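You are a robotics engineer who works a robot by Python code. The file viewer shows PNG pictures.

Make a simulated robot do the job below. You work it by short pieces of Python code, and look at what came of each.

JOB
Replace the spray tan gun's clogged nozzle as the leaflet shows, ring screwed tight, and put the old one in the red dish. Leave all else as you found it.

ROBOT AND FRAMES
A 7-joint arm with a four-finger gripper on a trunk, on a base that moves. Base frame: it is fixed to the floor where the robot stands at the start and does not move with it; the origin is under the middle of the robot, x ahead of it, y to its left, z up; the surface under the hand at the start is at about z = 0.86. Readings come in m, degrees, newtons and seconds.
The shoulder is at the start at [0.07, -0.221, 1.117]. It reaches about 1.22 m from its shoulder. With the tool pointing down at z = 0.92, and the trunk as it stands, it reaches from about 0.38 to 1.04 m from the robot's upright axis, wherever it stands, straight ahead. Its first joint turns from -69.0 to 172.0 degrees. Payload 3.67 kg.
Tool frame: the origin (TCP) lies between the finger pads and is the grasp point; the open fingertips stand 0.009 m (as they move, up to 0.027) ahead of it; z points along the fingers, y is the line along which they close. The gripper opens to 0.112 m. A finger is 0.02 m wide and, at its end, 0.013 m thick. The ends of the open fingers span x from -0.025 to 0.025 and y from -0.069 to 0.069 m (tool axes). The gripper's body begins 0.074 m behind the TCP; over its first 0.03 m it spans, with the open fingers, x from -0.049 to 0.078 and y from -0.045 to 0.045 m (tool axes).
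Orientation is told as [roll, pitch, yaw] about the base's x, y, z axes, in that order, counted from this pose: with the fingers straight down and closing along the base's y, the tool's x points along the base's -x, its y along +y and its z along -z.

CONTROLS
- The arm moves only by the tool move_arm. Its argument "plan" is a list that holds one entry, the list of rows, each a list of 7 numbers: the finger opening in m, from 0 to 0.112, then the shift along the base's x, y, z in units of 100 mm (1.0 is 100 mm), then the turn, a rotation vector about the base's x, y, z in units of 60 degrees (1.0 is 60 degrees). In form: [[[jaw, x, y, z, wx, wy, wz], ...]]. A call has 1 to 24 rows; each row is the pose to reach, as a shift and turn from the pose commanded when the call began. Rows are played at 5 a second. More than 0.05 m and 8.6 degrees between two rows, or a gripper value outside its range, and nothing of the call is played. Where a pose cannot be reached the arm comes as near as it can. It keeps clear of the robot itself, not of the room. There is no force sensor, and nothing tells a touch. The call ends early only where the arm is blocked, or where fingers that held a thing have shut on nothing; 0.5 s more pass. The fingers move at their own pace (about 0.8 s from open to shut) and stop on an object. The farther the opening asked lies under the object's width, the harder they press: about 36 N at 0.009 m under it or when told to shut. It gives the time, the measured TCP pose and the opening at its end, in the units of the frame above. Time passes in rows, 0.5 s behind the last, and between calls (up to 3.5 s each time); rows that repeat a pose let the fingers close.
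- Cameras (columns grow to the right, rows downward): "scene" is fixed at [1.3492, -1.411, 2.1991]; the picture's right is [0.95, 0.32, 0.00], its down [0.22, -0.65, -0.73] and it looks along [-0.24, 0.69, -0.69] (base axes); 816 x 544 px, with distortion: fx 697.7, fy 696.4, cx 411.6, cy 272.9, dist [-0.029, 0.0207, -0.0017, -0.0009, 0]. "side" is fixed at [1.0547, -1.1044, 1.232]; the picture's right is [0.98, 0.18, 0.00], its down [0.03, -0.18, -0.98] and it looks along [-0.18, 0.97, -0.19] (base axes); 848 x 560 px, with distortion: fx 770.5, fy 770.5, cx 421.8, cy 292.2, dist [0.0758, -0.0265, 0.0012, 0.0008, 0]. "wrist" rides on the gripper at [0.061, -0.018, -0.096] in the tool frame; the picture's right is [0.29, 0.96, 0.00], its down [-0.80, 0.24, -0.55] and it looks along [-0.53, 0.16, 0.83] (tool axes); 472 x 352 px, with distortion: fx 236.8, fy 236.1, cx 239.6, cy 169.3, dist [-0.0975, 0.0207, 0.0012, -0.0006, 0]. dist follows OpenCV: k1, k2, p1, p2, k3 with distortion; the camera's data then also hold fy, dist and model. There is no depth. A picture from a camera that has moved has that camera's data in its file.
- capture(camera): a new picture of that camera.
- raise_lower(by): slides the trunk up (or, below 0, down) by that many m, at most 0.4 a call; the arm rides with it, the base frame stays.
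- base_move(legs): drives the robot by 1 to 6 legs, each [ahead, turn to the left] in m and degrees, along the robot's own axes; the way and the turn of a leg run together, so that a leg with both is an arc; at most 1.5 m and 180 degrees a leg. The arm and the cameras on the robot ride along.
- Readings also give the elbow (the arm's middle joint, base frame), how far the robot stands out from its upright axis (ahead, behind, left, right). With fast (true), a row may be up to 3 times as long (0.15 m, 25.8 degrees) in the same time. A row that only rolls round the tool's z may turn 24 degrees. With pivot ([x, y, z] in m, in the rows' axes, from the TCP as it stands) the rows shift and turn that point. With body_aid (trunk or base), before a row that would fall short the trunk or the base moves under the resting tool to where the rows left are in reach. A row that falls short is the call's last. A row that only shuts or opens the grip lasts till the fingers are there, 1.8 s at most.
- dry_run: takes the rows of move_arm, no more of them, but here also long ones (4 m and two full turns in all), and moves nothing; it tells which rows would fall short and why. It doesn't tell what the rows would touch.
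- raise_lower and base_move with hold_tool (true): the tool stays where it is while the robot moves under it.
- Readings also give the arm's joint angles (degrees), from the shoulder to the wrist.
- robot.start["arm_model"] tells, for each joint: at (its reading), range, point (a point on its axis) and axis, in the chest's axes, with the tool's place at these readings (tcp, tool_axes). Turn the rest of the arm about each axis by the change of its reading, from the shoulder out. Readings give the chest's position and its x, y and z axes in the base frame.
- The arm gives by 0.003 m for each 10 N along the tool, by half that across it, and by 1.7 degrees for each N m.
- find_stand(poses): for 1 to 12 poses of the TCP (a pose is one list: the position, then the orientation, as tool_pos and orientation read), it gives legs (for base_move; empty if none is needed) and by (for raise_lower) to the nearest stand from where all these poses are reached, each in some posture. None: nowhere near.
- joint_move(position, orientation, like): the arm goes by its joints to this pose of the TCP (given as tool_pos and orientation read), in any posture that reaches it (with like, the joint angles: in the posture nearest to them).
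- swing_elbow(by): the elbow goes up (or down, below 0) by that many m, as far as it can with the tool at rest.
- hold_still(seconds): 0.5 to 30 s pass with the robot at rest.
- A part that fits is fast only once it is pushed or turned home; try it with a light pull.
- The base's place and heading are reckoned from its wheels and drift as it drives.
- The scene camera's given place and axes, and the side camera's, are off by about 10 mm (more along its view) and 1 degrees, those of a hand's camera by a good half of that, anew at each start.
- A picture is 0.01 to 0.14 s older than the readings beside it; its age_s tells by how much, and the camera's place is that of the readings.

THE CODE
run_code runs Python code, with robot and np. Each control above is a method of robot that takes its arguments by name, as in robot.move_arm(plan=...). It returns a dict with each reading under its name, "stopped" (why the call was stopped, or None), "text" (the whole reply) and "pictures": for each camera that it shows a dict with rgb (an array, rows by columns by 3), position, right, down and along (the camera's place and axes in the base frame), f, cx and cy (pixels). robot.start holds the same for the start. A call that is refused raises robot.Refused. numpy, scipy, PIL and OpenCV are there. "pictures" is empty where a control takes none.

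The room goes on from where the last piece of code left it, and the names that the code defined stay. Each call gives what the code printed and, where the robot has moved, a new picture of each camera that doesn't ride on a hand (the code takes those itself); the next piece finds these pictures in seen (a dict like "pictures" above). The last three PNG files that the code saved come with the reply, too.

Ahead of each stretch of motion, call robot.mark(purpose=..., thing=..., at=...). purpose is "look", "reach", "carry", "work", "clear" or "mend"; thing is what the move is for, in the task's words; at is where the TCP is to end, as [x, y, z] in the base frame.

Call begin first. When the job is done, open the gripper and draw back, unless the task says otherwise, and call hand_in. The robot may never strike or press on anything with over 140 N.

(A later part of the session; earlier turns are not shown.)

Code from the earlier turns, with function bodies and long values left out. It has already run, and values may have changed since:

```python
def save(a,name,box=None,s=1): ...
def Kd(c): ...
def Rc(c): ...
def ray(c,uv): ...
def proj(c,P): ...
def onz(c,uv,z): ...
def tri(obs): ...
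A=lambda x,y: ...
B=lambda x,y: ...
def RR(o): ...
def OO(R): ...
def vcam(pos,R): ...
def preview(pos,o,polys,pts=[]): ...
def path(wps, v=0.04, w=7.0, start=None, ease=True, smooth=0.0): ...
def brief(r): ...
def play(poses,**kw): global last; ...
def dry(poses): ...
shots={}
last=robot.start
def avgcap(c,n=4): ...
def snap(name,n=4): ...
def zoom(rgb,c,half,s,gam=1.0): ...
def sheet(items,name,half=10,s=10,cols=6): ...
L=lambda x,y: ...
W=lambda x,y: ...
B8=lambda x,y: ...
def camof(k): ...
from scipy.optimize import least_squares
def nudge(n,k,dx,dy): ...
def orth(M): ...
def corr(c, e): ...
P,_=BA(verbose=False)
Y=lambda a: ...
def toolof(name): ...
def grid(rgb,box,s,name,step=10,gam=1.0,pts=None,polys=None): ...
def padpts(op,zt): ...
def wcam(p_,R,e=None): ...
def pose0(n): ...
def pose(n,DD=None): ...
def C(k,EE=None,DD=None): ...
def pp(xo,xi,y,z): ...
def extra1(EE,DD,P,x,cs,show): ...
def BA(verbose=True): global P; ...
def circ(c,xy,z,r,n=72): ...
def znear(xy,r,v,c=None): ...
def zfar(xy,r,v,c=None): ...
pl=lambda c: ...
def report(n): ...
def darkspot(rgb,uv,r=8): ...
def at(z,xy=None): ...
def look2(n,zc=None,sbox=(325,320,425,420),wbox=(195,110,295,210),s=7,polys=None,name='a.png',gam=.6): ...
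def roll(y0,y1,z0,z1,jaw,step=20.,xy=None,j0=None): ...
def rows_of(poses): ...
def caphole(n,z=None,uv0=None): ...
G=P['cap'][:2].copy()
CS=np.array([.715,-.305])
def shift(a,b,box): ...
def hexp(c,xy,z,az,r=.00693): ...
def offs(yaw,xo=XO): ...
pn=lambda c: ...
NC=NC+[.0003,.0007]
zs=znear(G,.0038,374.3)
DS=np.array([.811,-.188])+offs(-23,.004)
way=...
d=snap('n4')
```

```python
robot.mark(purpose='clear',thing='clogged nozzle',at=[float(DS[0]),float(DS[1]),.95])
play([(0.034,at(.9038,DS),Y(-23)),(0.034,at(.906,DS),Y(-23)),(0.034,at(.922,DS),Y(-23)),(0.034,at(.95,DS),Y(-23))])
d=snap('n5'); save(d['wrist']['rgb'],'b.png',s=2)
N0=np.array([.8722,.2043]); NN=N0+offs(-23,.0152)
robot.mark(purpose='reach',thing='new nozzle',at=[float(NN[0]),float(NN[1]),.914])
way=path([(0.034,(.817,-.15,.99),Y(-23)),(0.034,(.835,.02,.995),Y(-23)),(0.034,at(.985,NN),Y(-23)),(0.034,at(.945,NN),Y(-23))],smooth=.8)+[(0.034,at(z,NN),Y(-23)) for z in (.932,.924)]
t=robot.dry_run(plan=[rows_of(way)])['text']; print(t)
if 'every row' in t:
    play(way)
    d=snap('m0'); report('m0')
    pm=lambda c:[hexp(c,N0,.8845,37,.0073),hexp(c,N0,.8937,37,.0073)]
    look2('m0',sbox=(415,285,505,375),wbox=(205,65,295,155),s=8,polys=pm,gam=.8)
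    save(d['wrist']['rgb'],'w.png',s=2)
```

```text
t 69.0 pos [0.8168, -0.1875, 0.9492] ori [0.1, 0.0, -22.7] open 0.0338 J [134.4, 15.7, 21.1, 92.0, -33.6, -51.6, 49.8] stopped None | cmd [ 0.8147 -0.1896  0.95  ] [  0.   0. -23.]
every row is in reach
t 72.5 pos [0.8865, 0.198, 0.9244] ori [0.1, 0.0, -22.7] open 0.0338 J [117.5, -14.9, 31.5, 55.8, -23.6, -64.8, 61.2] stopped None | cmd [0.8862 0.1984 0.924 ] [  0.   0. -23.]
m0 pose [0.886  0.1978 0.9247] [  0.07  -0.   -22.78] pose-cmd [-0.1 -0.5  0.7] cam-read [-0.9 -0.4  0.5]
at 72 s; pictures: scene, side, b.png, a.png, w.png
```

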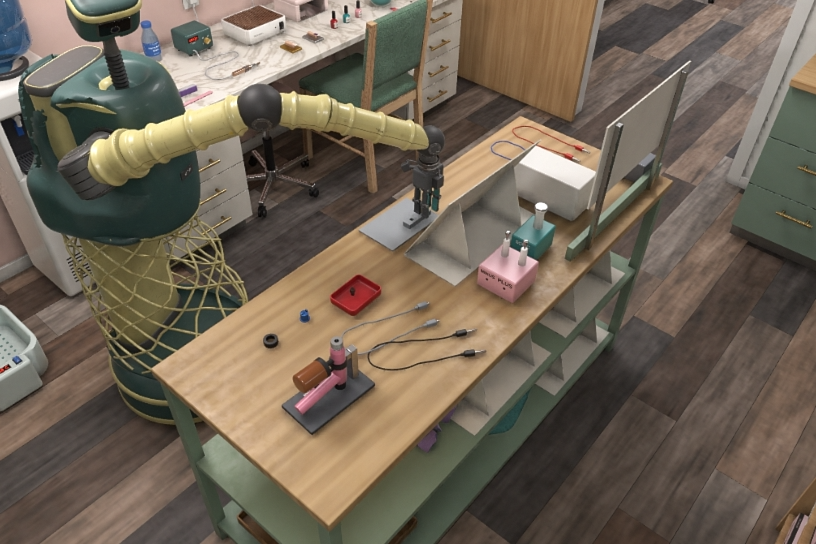

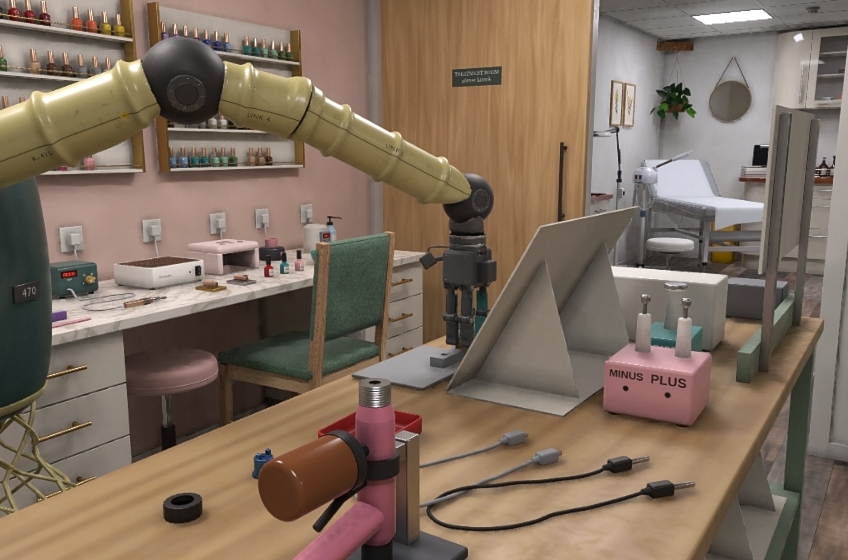

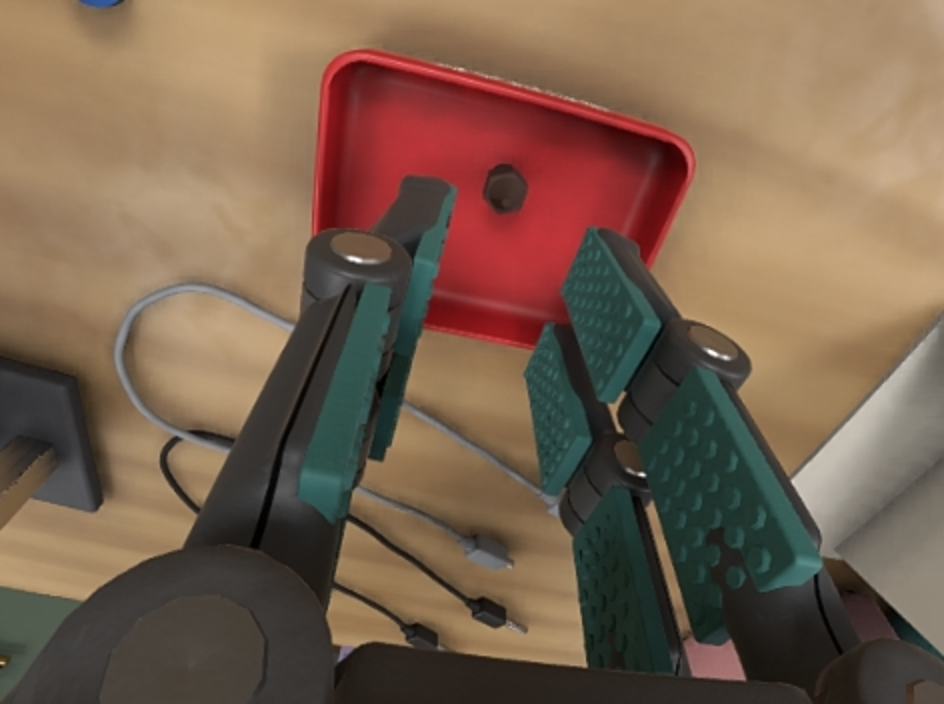

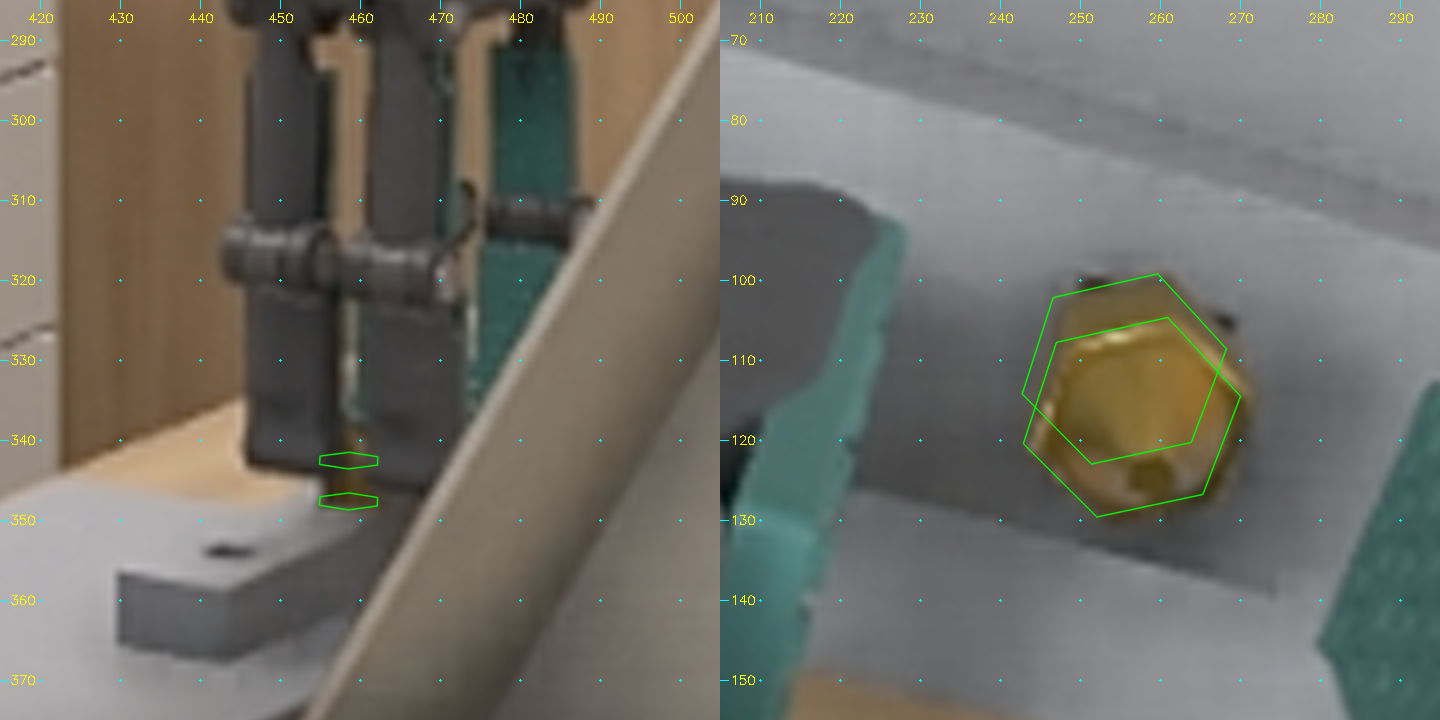

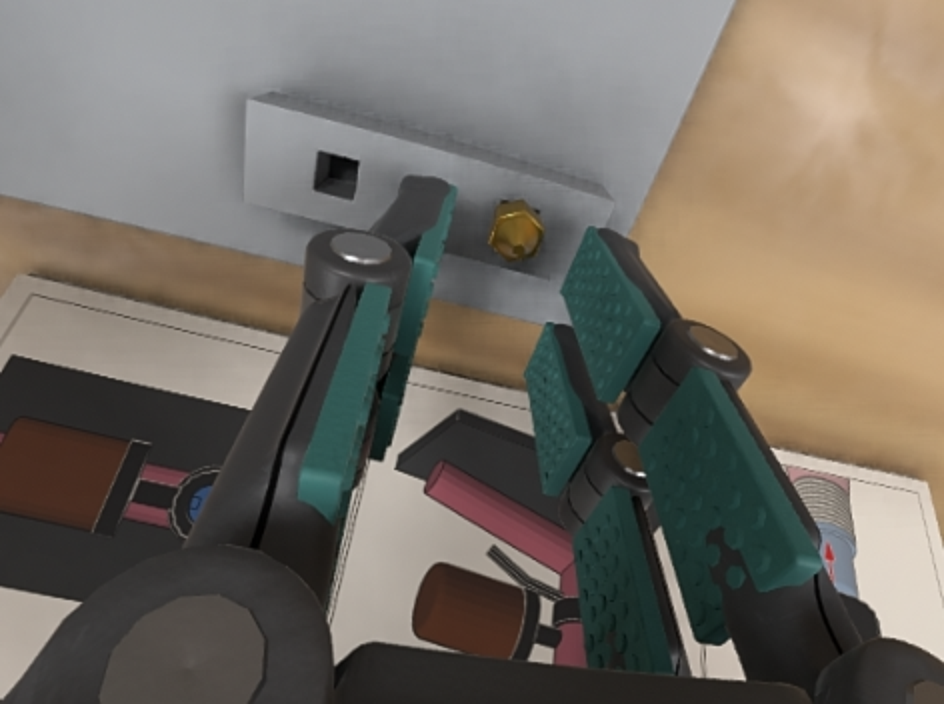

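```python
c=C('m0'); p_,R=pose('m0')
for z in (.8825,.8845,.8865):
    a=onz(c,(123.2,49.3),z); b=onz(c,(306,98.3),z); print(z,np.linalg.norm(a-b))
q=onz(c,(258.8,124.6),.9029); e=R.T@(q-p_); print(q,e)
NN=NN+(R@[e[0]-.0152,e[1],0])[:2]; print(NN)
play([(0.030,at(.918,NN),Y(-22.5)),(0.026,at(.9132,NN),Y(-22.5)),(0.026,at(.9132,NN),Y(-22.5)),(0.003,at(.9132,NN),Y(-22.5))])
d=snap('m1'); report('m1')
look2('m1',sbox=(415,285,505,375),wbox=(205,65,295,155),s=8,gam=.7)
if .011<last['opening']<.017:
    robot.mark(purpose='carry',thing='new nozzle',at=[float(NC[0]),float(NC[1]),1.064])
    play([(0.003,at(z,NN),Y(-22.5)) for z in (.917,.925,.938,.955)])
    d=snap('m2'); report('m2')
    look2('m2',sbox=(415,285,505,375),wbox=(205,65,295,155),s=8,gam=.7,name='b.png')
```

```text
0.8825 0.0996973286834316
0.8845 0.09815715205621403
0.8865 0.09661697542899635
[0.8724 0.205  0.9029] [0.0153 0.0013 0.0218]
[0.8866 0.1996]
t 73.6 pos [0.8855, 0.201, 0.9128] ori [-0.1, 0.1, -22.4] open 0.0149 J [116.6, -15.2, 31.2, 55.4, -23.7, -64.4, 60.7] stopped None | cmd [0.8866 0.1996 0.9132] [  0.    0.  -22.5]
m1 pose [0.8861 0.2008 0.9136] [ -0.08   0.09 -22.31] pose-cmd [-0.5  1.2  0.4] cam-read [ 1.2 -0.3  1.5]
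t 74.9 pos [0.8867, 0.1995, 0.9535] ori [-0.1, 0.1, -22.4] open 0.0149 J [118.8, -14.6, 32.8, 55.0, -23.8, -67.2, 60.7] stopped None | cmd [0.8866 0.1996 0.955 ] [  0.    0.  -22.5]
m2 pose [0.8869 0.1997 0.9545] [ -0.13   0.1  -22.29] pose-cmd [ 0.4  0.1 -0.5] cam-read [0.5 0.4 2. ]
at 75 s; pictures: scene, side, a.png, b.png
```

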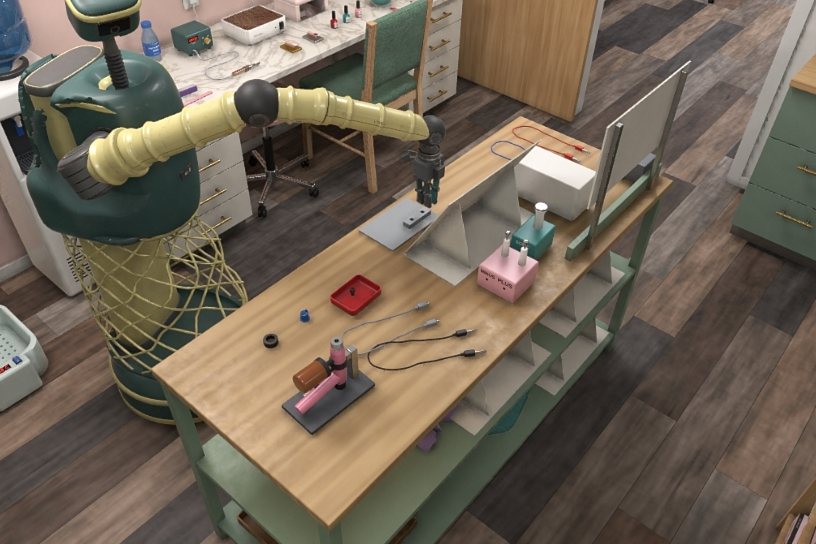

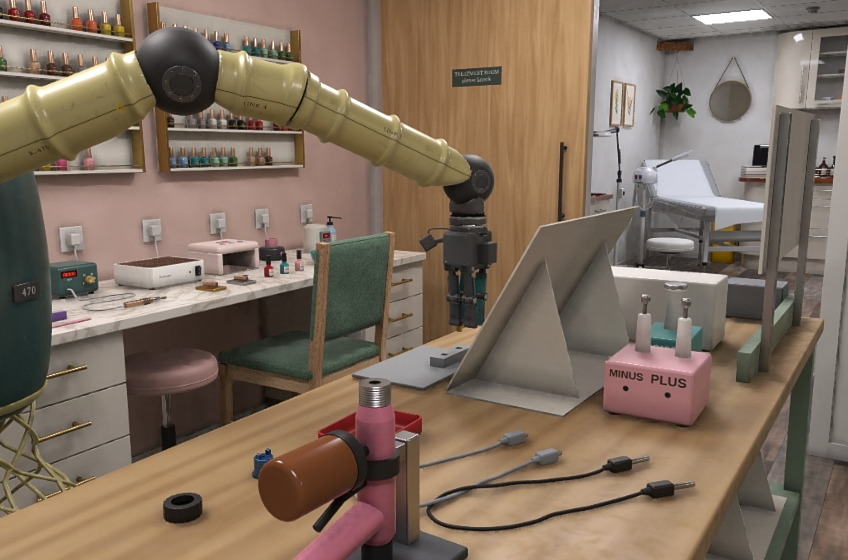

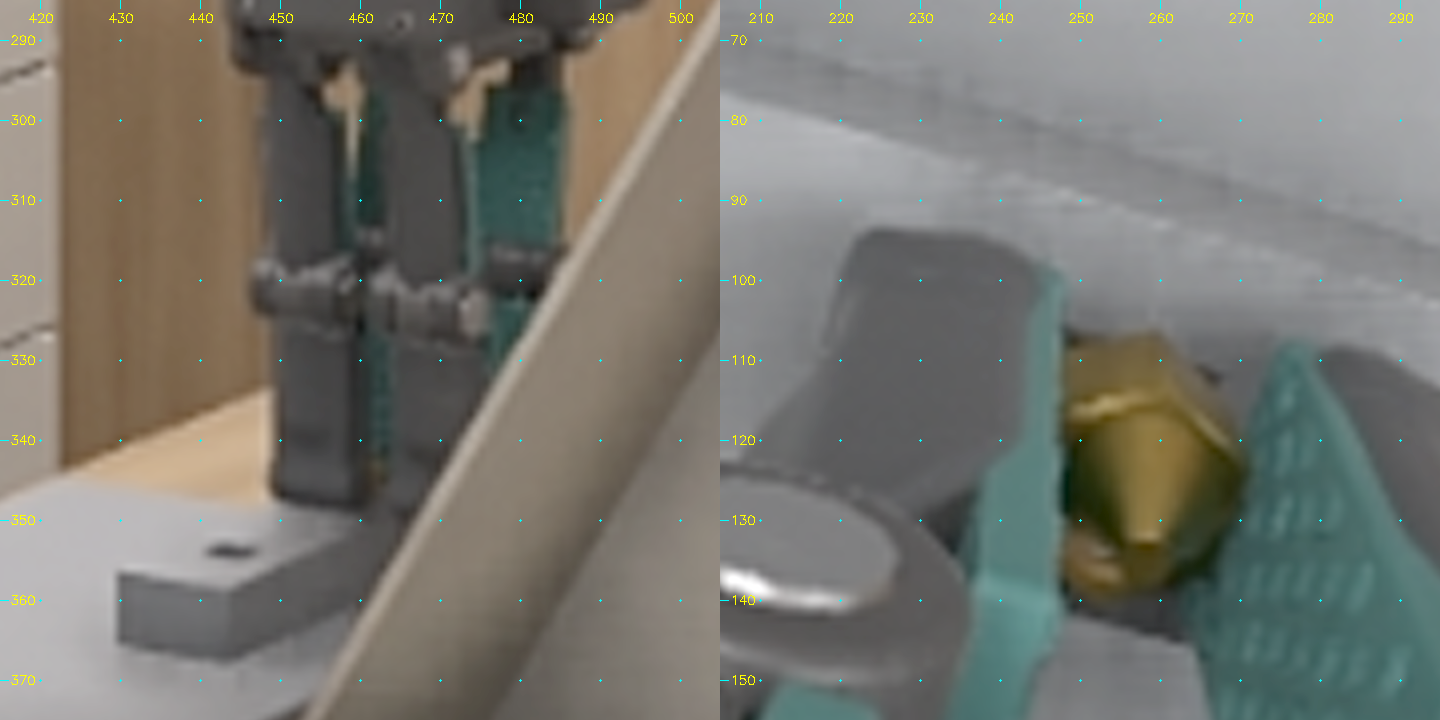

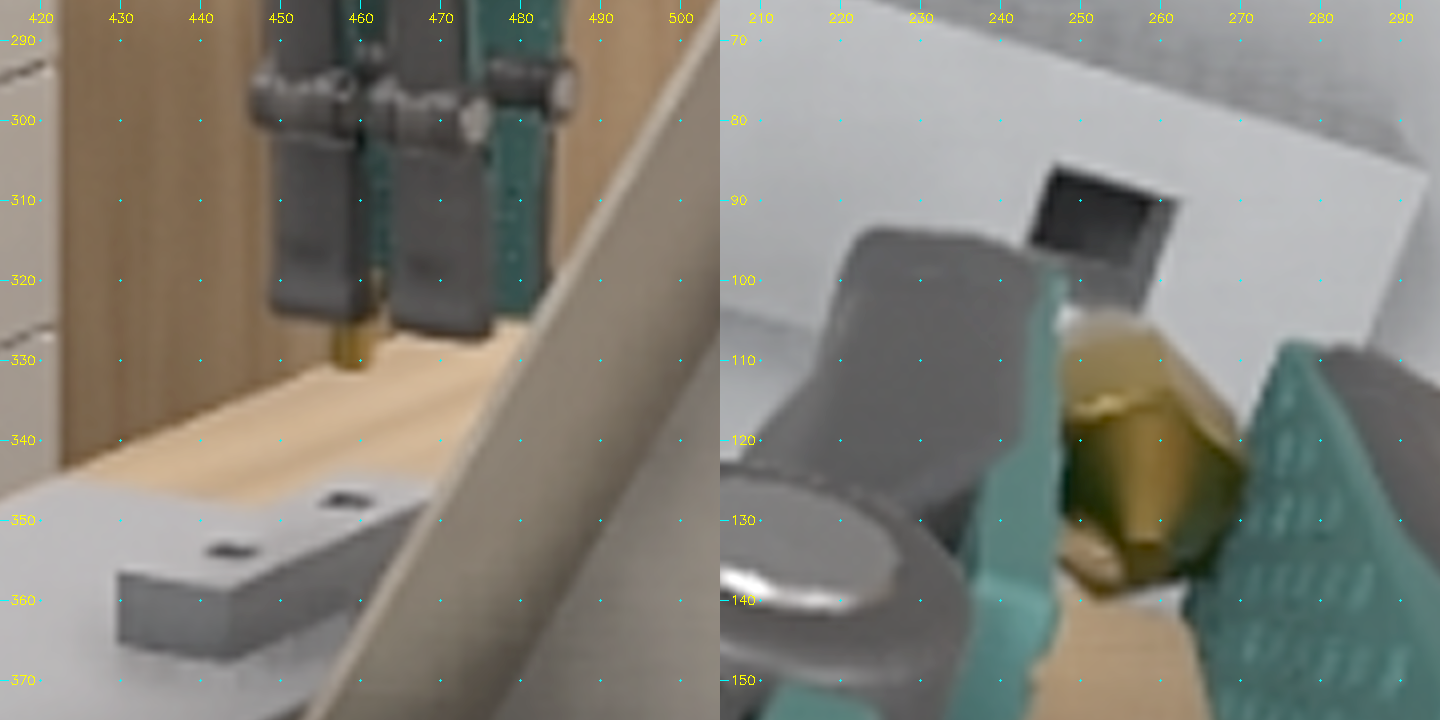

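```python
NC2=NC-offs(-25,.0008)
way=path([(0.003,(.868,.17,1.0),Y(-23)),(0.003,(.84,.0,1.05),Y(-23.5)),(0.003,(.885,-.37,1.125),Y(-25)),(0.003,at(1.125,NC2),Y(-25)),(0.003,at(1.10,NC2),Y(-25))],smooth=.8)+[(0.003,at(z,NC2),Y(-25)) for z in (1.089,1.083)]
t=robot.dry_run(plan=[rows_of(way[:24])])['text']; print(len(way),t)
if len(way)>24:
    way=path([(0.003,(.868,.17,1.0),Y(-23)),(0.003,(.84,.0,1.05),Y(-23.5)),(0.003,(.885,-.37,1.125),Y(-25)),(0.003,at(1.125,NC2),Y(-25)),(0.003,at(1.10,NC2),Y(-25))],smooth=.8,v=.044)+[(0.003,at(z,NC2),Y(-25)) for z in (1.089,1.083)]
if 'every row' in t:
    play(way)
    d=snap('m3'); report('m3')
    look2('m3',sbox=(345,345,405,405),wbox=(225,80,285,140),s=12)
    print('hand in side',shift(shots['n3']['side']['rgb'],d['side']['rgb'],(350,290,430,360)))
    print('gun in wrist',shift(shots['n3']['wrist']['rgb'],d['wrist']['rgb'],(228,62,280,92)))
```

```text
23 every row is in reach
t 80.3 pos [0.9078, -0.4915, 1.0832] ori [-0.1, 0.3, -24.7] open 0.0149 J [131.6, 29.8, 18.5, 60.9, -34.6, -75.8, 24.7] stopped None | cmd [ 0.9067 -0.4905  1.083 ] [  0.   0. -25.]
m3 pose [ 0.9073 -0.4917  1.0836] [ -0.1    0.22 -24.7 ] pose-cmd [ 0.6 -1.2  0.6] cam-read [-1.1 -0.4  0.8]
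hand in side (array([-0.6195,  0.7347], dtype=float32), 0.99)
gun in wrist (array([2.0626, 0.4862], dtype=float32), 0.989)
at 80 s; pictures: scene, side, a.png
```

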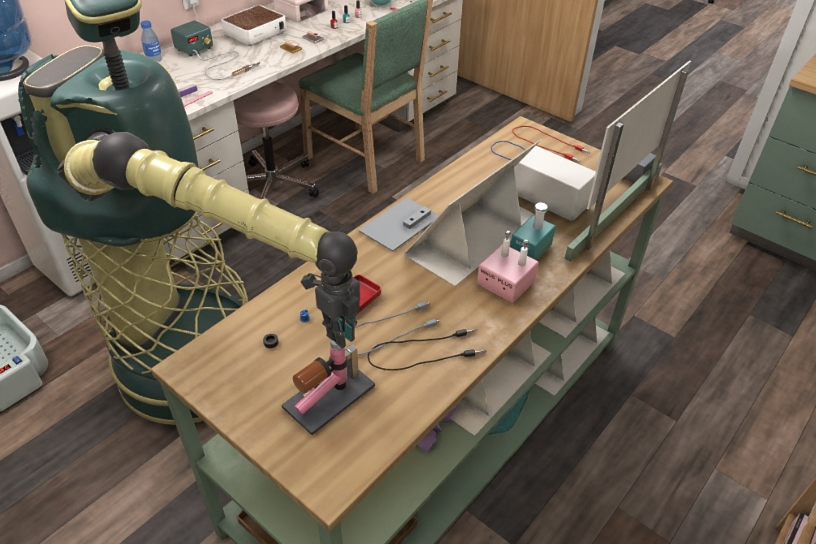

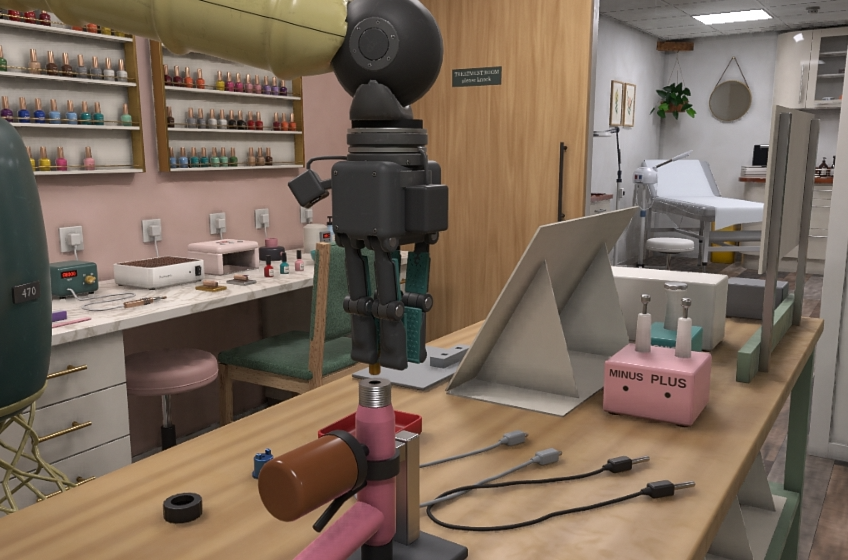

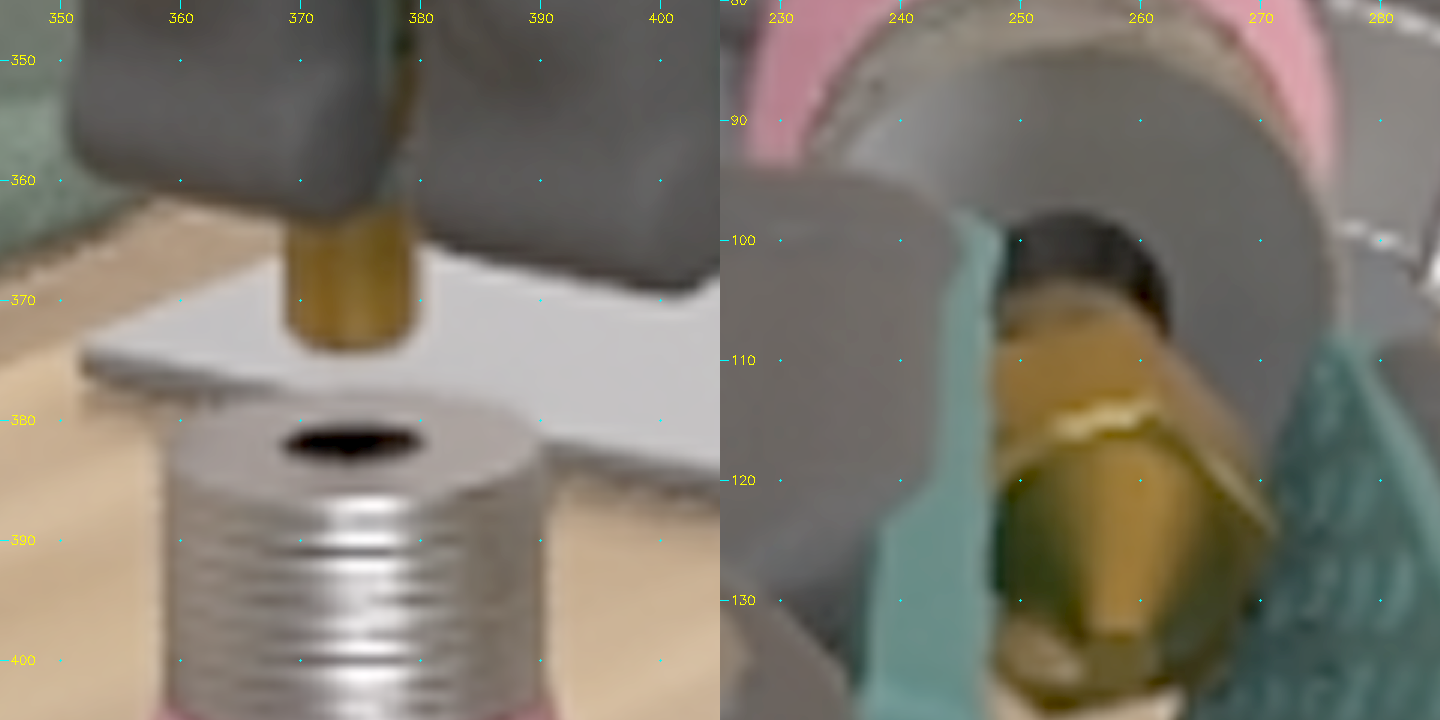

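```python
def fitc(c,z,r,top,right):
    f=lambda xy:(lambda q:[q[:,1].min()-top,q[:,0].max()-right])(circ(c,xy,z,r,360))
    return least_squares(f,G,x_scale=.001).x
for n,tip,h,o in (('m3',(258.3,134.7),(97.6,262.4),(83.8,276.6)),('n3',(258,133.4),(97.2,260.2),(83.6,274.3))):
    c=C(n); p_,R=pose(n); zz=p_[2]-(1.0825-1.035)
    a=fitc(c,zz,.005,*h); b=fitc(c,zz,.0133,*o); t_=onz(c,tip,zz+.0184+.018)
    print(n,'hole-tip',(a-t_[:2])*1000,'rim-tip',(b-t_[:2])*1000,'tool',R.T@(t_-p_),R.T@(at(zz,a)-p_))
```

```text
m3 hole-tip [-1.3999 -0.1561] rim-tip [-0.9751 -0.1735] tool [0.0146 0.0006 0.0112] [ 0.0157 -0.0001  0.0476]
n3 hole-tip [-1.0195 -1.2991] rim-tip [-0.4839 -1.3974] tool [0.0152 0.0002 0.0111] [ 0.0156 -0.0014  0.0475]
at 80 s; pictures: none, as the robot has not moved
```

```python
NC2=NC2+[0,-.0002]
play([(0.003,at(z,NC2),Y(-25)) for z in (1.079,1.075,1.071)])
d=snap('m4'); report('m4')
look2('m4',sbox=(345,345,405,405),wbox=(225,80,285,140),s=12)
s_,_=shift(shots['m3']['side']['rgb'],d['side']['rgb'],(350,290,430,355)); n_,_=shift(shots['m3']['wrist']['rgb'],d['wrist']['rgb'],(249,110,270,138))
print('hand in side',s_,'nozzle in wrist',n_)
if s_[1]>12.3 and np.abs(n_).max()<1:
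    robot.mark(purpose='work',thing='new nozzle',at=[float(NC2[0]),float(NC2[1]),1.063])
    play([(0.003,at(z,NC2),Y(-25)) for z in (1.067,1.0635,1.061,1.059)])
    d=snap('m5'); report('m5')
    look2('m5',sbox=(345,345,405,405),wbox=(225,80,285,140),s=12,name='b.png')
    print('hand vs n1',shift(shots['n1']['side']['rgb'],d['side']['rgb'],(350,310,430,378)),'nozzle in wrist',shift(shots['m3']['wrist']['rgb'],d['wrist']['rgb'],(249,110,270,138)))
```

```text
t 81.7 pos [0.9075, -0.4903, 1.0711] ori [0.2, -0.1, -25.2] open 0.0149 J [131.3, 30.0, 18.2, 61.9, -34.5, -74.3, 25.3] stopped None | cmd [ 0.9067 -0.4907  1.071 ] [  0.   0. -25.]
m4 pose [ 0.9065 -0.4904  1.0706] [  0.21  -0.08 -25.2 ] pose-cmd [-0.2  0.3 -0.4] cam-read [-2.  -0.3 -1.1]
hand in side [-0.2656 14.0401] nozzle in wrist [-0.1146  0.2644]
t 82.7 pos [0.9067, -0.4911, 1.0628] ori [0.0, 0.2, -25.0] open 0.0149 J [130.7, 29.9, 18.1, 61.8, -34.5, -74.0, 25.0] stopped None | cmd [ 0.9067 -0.4907  1.059 ] [  0.   0. -25.]
m5 pose [ 0.9064 -0.4908  1.0635] [ -0.03   0.22 -25.02] pose-cmd [-0.3 -0.1  4.5] cam-read [-0.7  0.5  1.3]
hand vs n1 (array([-0.2387,  0.6469], dtype=float32), 0.994) nozzle in wrist (array([-0.2018,  0.7495], dtype=float32), 0.82)
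at 83 s; pictures: scene, side, a.png, b.png
```

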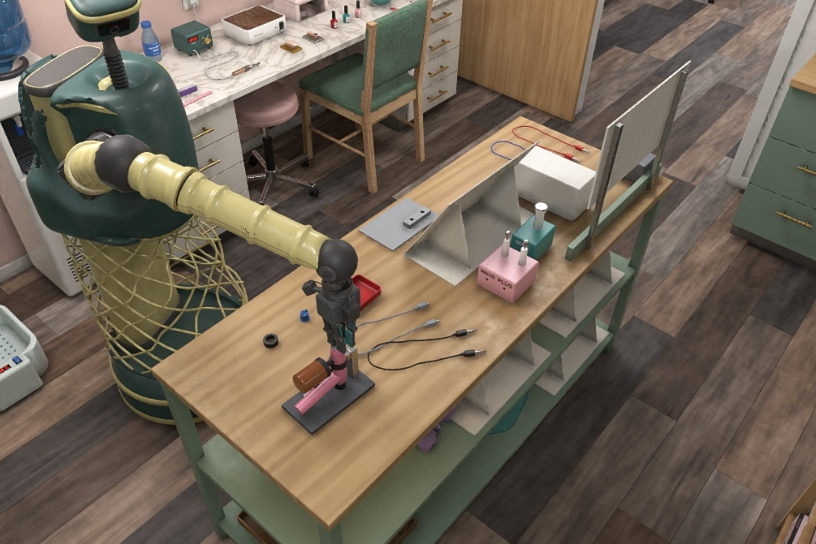

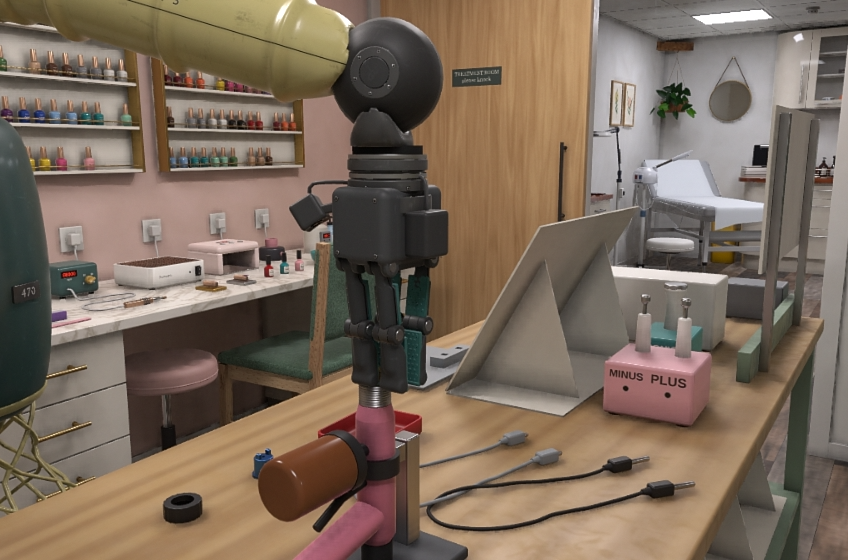

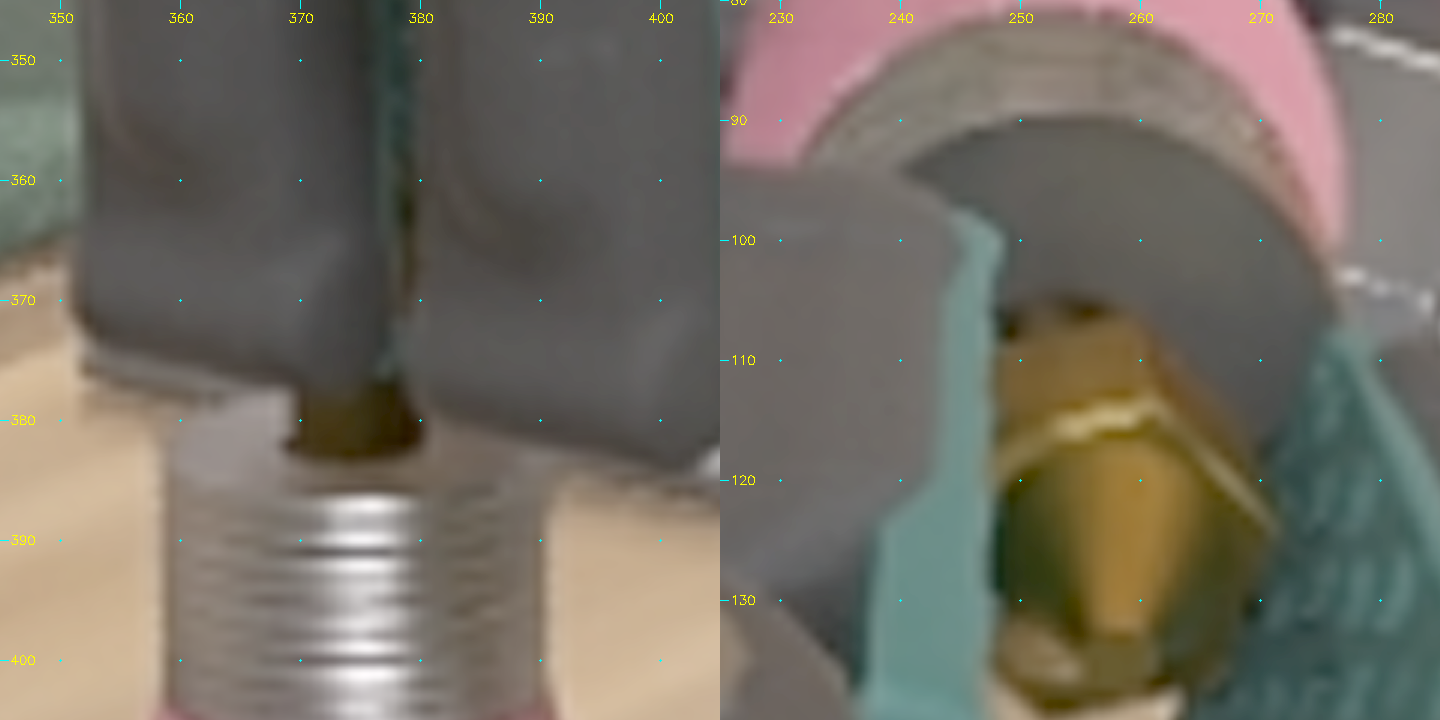

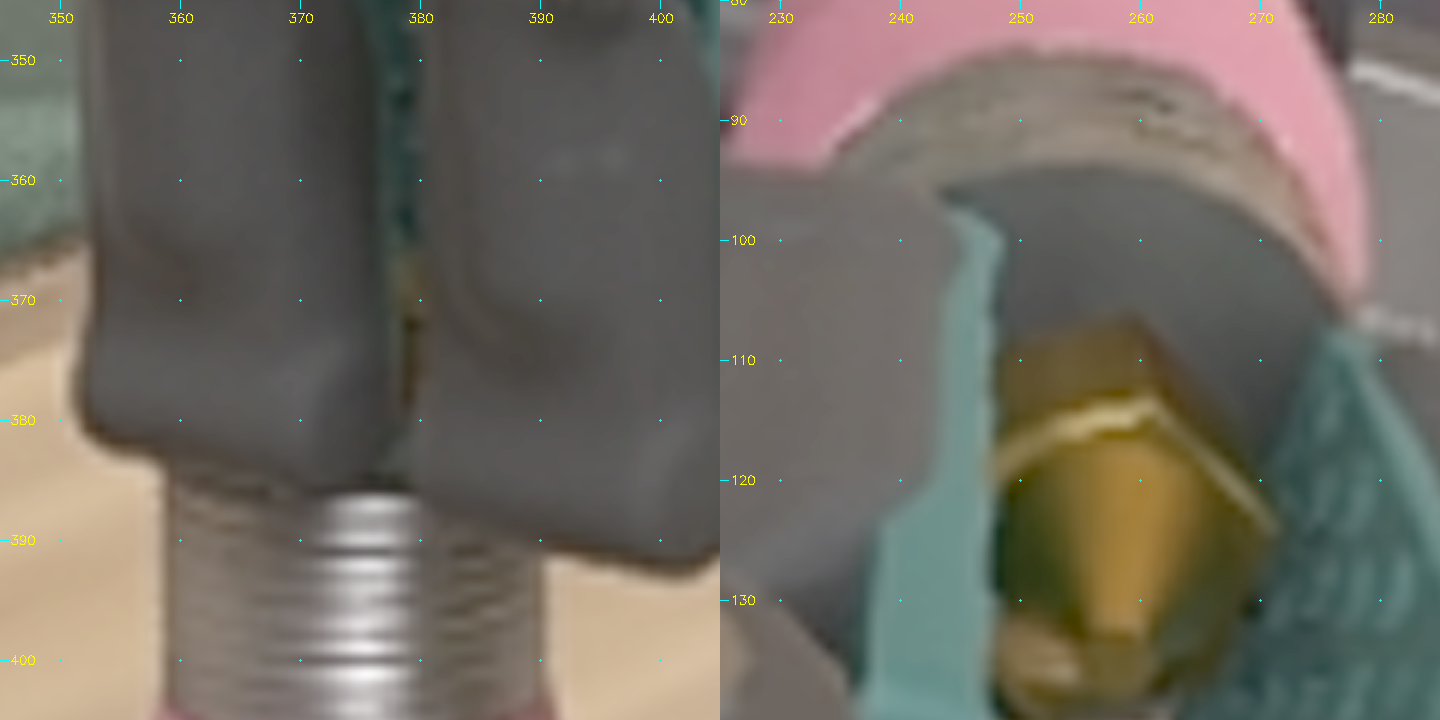

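```python
play([(0.003,at(z,NC2),Y(-25)) for z in (1.063,1.0652)])
d=snap('m6'); report('m6')
print('hand vs pressed',shift(shots['m5']['side']['rgb'],d['side']['rgb'],(350,310,430,378)),'nozzle in wrist',shift(shots['m5']['wrist']['rgb'],d['wrist']['rgb'],(249,110,270,136)),'gun in wrist',shift(shots['m5']['wrist']['rgb'],d['wrist']['rgb'],(235,66,282,93)))
look2('m6',sbox=(345,345,405,405),wbox=(225,80,285,140),s=12)
```

```text
t 83.3 pos [0.9065, -0.4909, 1.0629] ori [-0.1, 0.2, -24.9] open 0.0149 J [131.0, 29.8, 17.9, 62.1, -34.5, -73.9, 25.2] stopped None | cmd [ 0.9067 -0.4907  1.0652] [  0.   0. -25.]
m6 pose [ 0.9062 -0.4906  1.0636] [ -0.13   0.19 -24.96] pose-cmd [-0.5  0.1 -1.6] cam-read [-0.6  0.5  1.4]
hand vs pressed (array([-0.3358, -0.019 ], dtype=float32), 0.995) nozzle in wrist (array([-0.0838,  0.0457], dtype=float32), 0.995) gun in wrist (array([-0.1472,  0.3652], dtype=float32), 0.997)
at 83 s; pictures: scene, side, a.png
```

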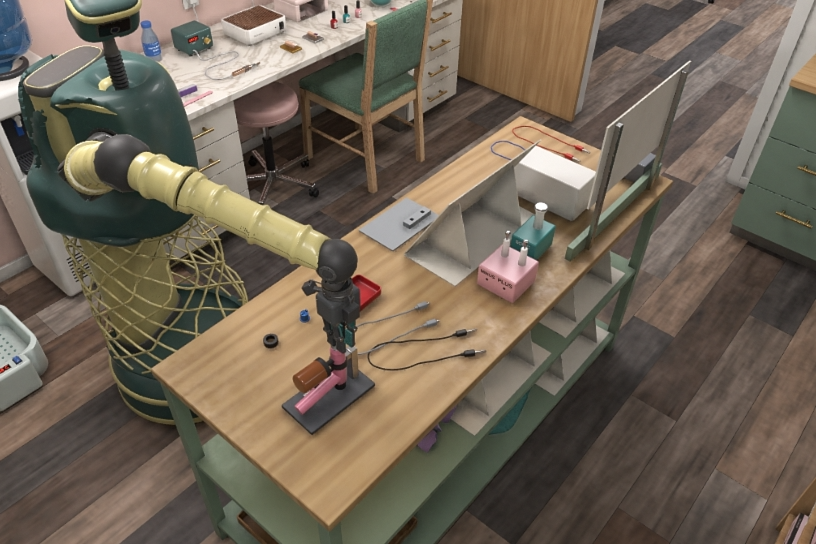

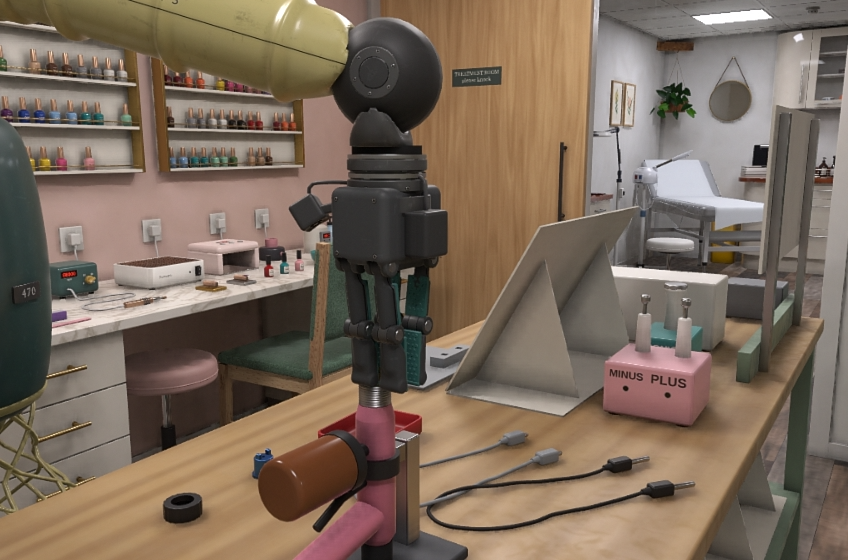

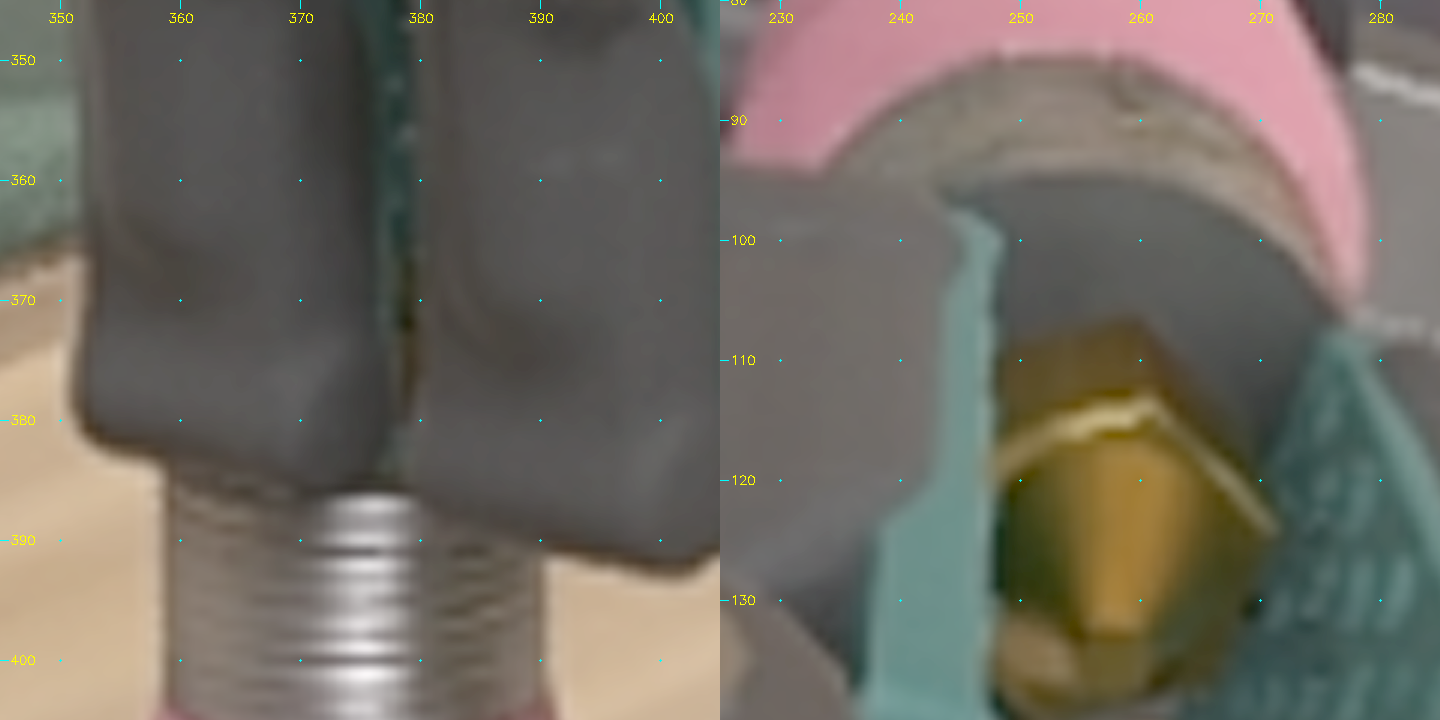

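```python
robot.mark(purpose='clear',thing='new nozzle',at=[float(NC2[0]),float(NC2[1]),1.105])
play([(0.034,at(1.0638,NC2),Y(-25)),(0.034,at(1.065,NC2),Y(-25)),(0.034,at(1.08,NC2),Y(-25)),(0.038,at(1.105,NC2),Y(-25))])
uv=darkspot(shots['c4']['wrist']['rgb'],(247.3,127.3),4.5); q=onz(C('c4'),uv,.882); print('cap on table',q)
robot.mark(purpose='reach',thing='air cap',at=[.715,-.305,.894])
way=path([(0.04,(.79,-.378,1.095),Y(-10)),(0.04,at(.99,CS),Y(5)),(0.04,at(.925,CS),Y(5))],smooth=1.2)+[(0.04,at(z,CS),Y(5)) for z in (.908,.898,.8935)]
play(way)
d=snap('c5'); report('c5')
uv=darkspot(d['wrist']['rgb'],proj(C('c5'),q)[0],6); q=onz(C('c5'),uv,.882); print(uv,q,(q-pose('c5')[0])*1000)
a=grid(shots['c3']['side']['rgb'],(355,355,395,395),16,None,step=5,gam=.6); b=grid(d['side']['rgb'],(355,355,395,395),16,None,step=5,gam=.6); save(np.hstack([a,b]),'b.png')
a=grid(shots['c0']['wrist']['rgb'],(210,110,290,190),8,None,gam=.6); b=grid(d['wrist']['rgb'],(210,110,290,190),8,None,gam=.6); save(np.hstack([a,b]),'a.png')
```

```text
t 84.6 pos [0.9046, -0.4902, 1.105] ori [0.1, -0.2, -24.9] open 0.0375 J [132.8, 29.7, 18.8, 60.4, -34.5, -77.2, 24.8] stopped None | cmd [ 0.9067 -0.4907  1.105 ] [  0.   0. -25.]
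cap on table [ 0.7156 -0.3052  0.882 ]
t 87.7 pos [0.7153, -0.3064, 0.8915] ori [0.2, 0.0, 5.0] open 0.0408 J [138.2, 31.1, 17.2, 107.7, -51.4, -46.1, 28.4] stopped None | cmd [ 0.715  -0.305   0.8935] [0. 0. 5.]
c5 pose [ 0.7152 -0.3061  0.8917] [ 0.23 -0.09  5.05] pose-cmd [ 0.2 -1.1 -1.8] cam-read [-0.3  0.7  0.4]
[248.0552 160.7341] [ 0.7144 -0.3061  0.882 ] [-0.7313 -0.0593 -9.6887]
at 88 s; pictures: scene, side, b.png, a.png
```

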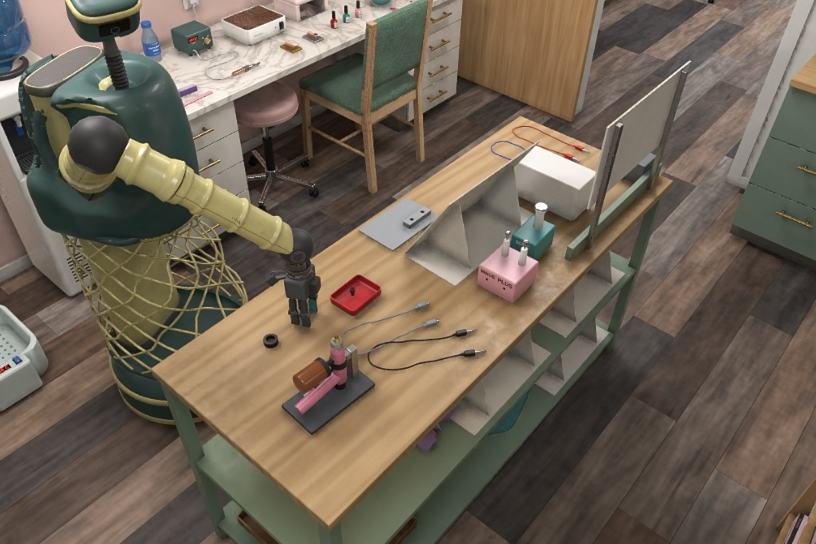

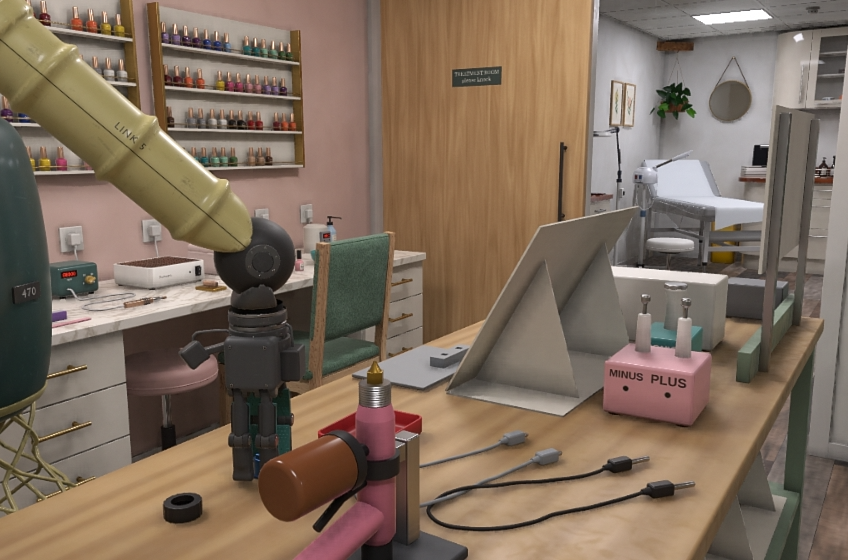

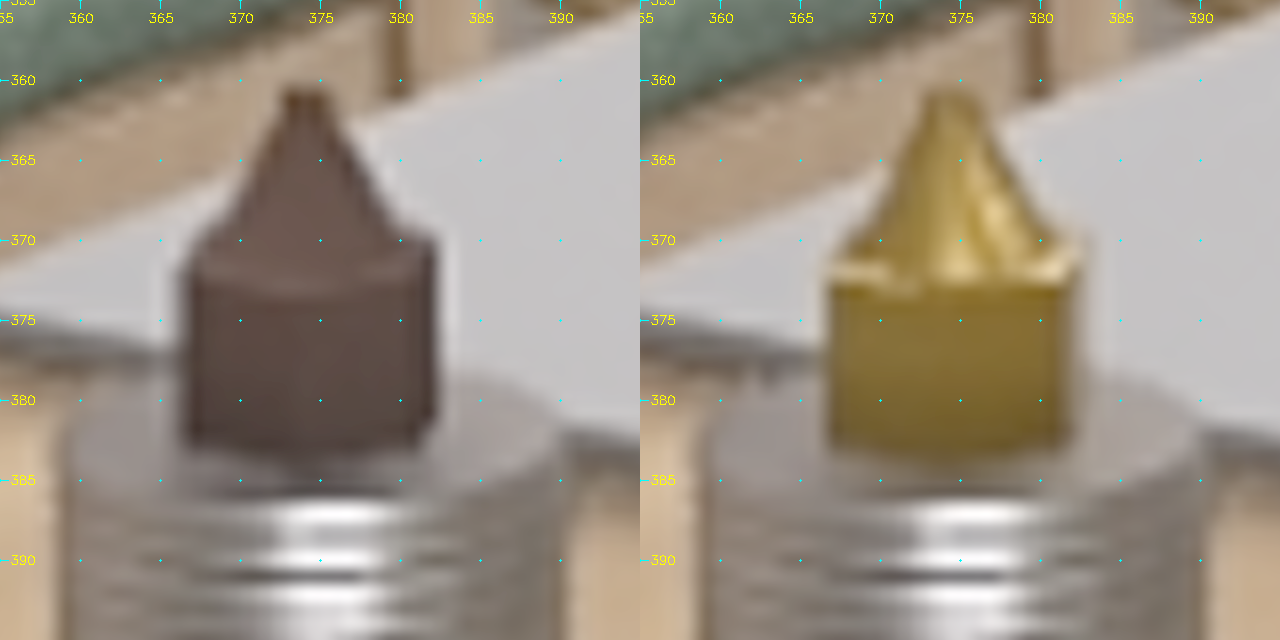

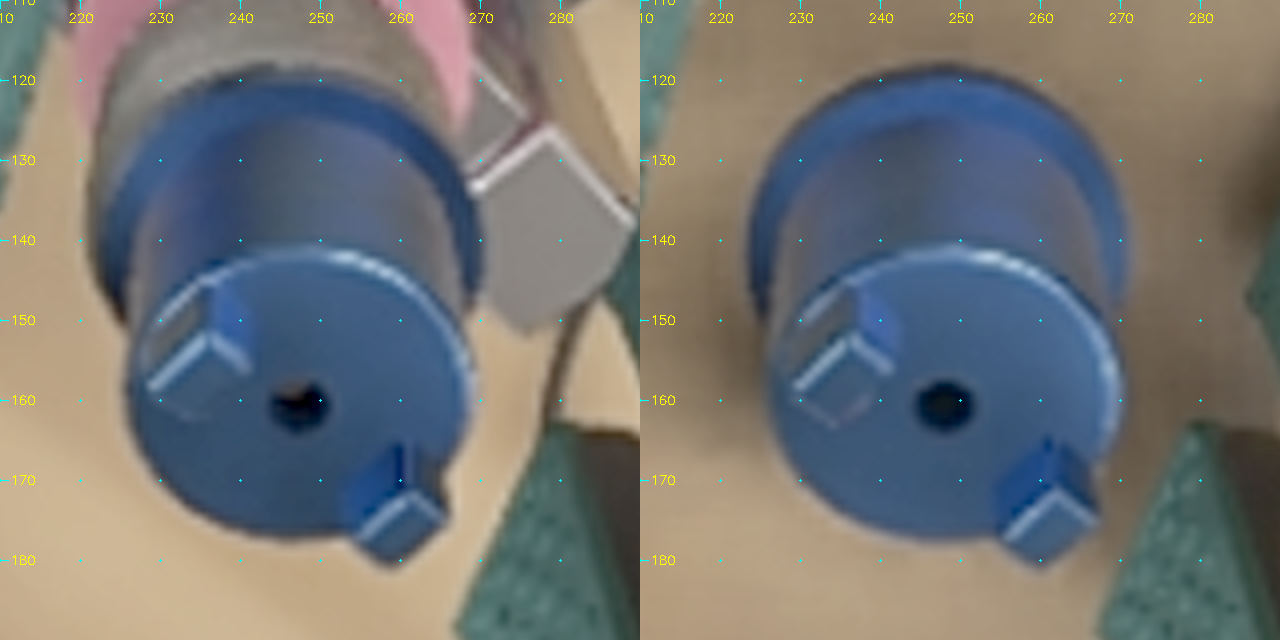

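```python
v=onz(C('c5'),(260.9,176.0),.887)-onz(C('c5'),(235.4,157.8),.887); hd=np.degrees(np.arctan2(v[1],v[0])); print('horns',hd)
v=P['gb']-P['gb4']; gd=np.degrees(np.arctan2(v[1],v[0])); print('gun',gd)
yc=5+(gd-hd); print(yc)
play([(0.012,at(.8938,CS),Y(5))])
d=snap('c6'); print(shift(shots['c1']['wrist']['rgb'],d['wrist']['rgb'],(243,135,268,178)))
assert .017<last['opening']<.021
GC=np.array([.8926,-.4848])
robot.mark(purpose='carry',thing='air cap',at=[float(G[0]),float(G[1]),1.068])
way=[(0.012,at(.903,CS),Y(5))]+path([(0.012,at(1.0,CS),Y(5)),(0.012,(.80,-.39,1.12),Y(yc)),(0.012,at(1.128),Y(yc)),(0.012,at(1.105),Y(yc))],smooth=.8,start=(0.012,at(.903,CS),Y(5)))+[(0.012,at(z),Y(yc)) for z in (1.096,1.090)]
play(way)
d=snap('c7'); report('c7')
look2('c7',sbox=(345,335,405,405),wbox=(220,85,290,155),s=11)
```

```text
horns 71.26627748680633
gun 64.70923374598837
-1.55704374081796
t 88.5 pos [0.7151, -0.3054, 0.8926] ori [0.2, 0.0, 5.0] open 0.0189 J [138.3, 31.1, 17.2, 107.7, -51.4, -46.1, 28.3] stopped None | cmd [ 0.715  -0.305   0.8938] [0. 0. 5.]
(array([-0.0888,  0.0166], dtype=float32), 0.846)
t 92.0 pos [0.8924, -0.4859, 1.0887] ori [0.3, 0.1, -1.5] open 0.0189 J [133.0, 32.7, 22.5, 64.3, -39.4, -76.5, 4.8] stopped None | cmd [ 0.8926 -0.4848  1.09  ] [ 0.   0.  -1.6]
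c7 pose [ 0.8933 -0.4864  1.0889] [ 0.29  0.05 -1.5 ] pose-cmd [ 0.7 -1.6 -1.1] cam-read [ 1.7 -1.   0.4]
at 92 s; pictures: scene, side, a.png
```

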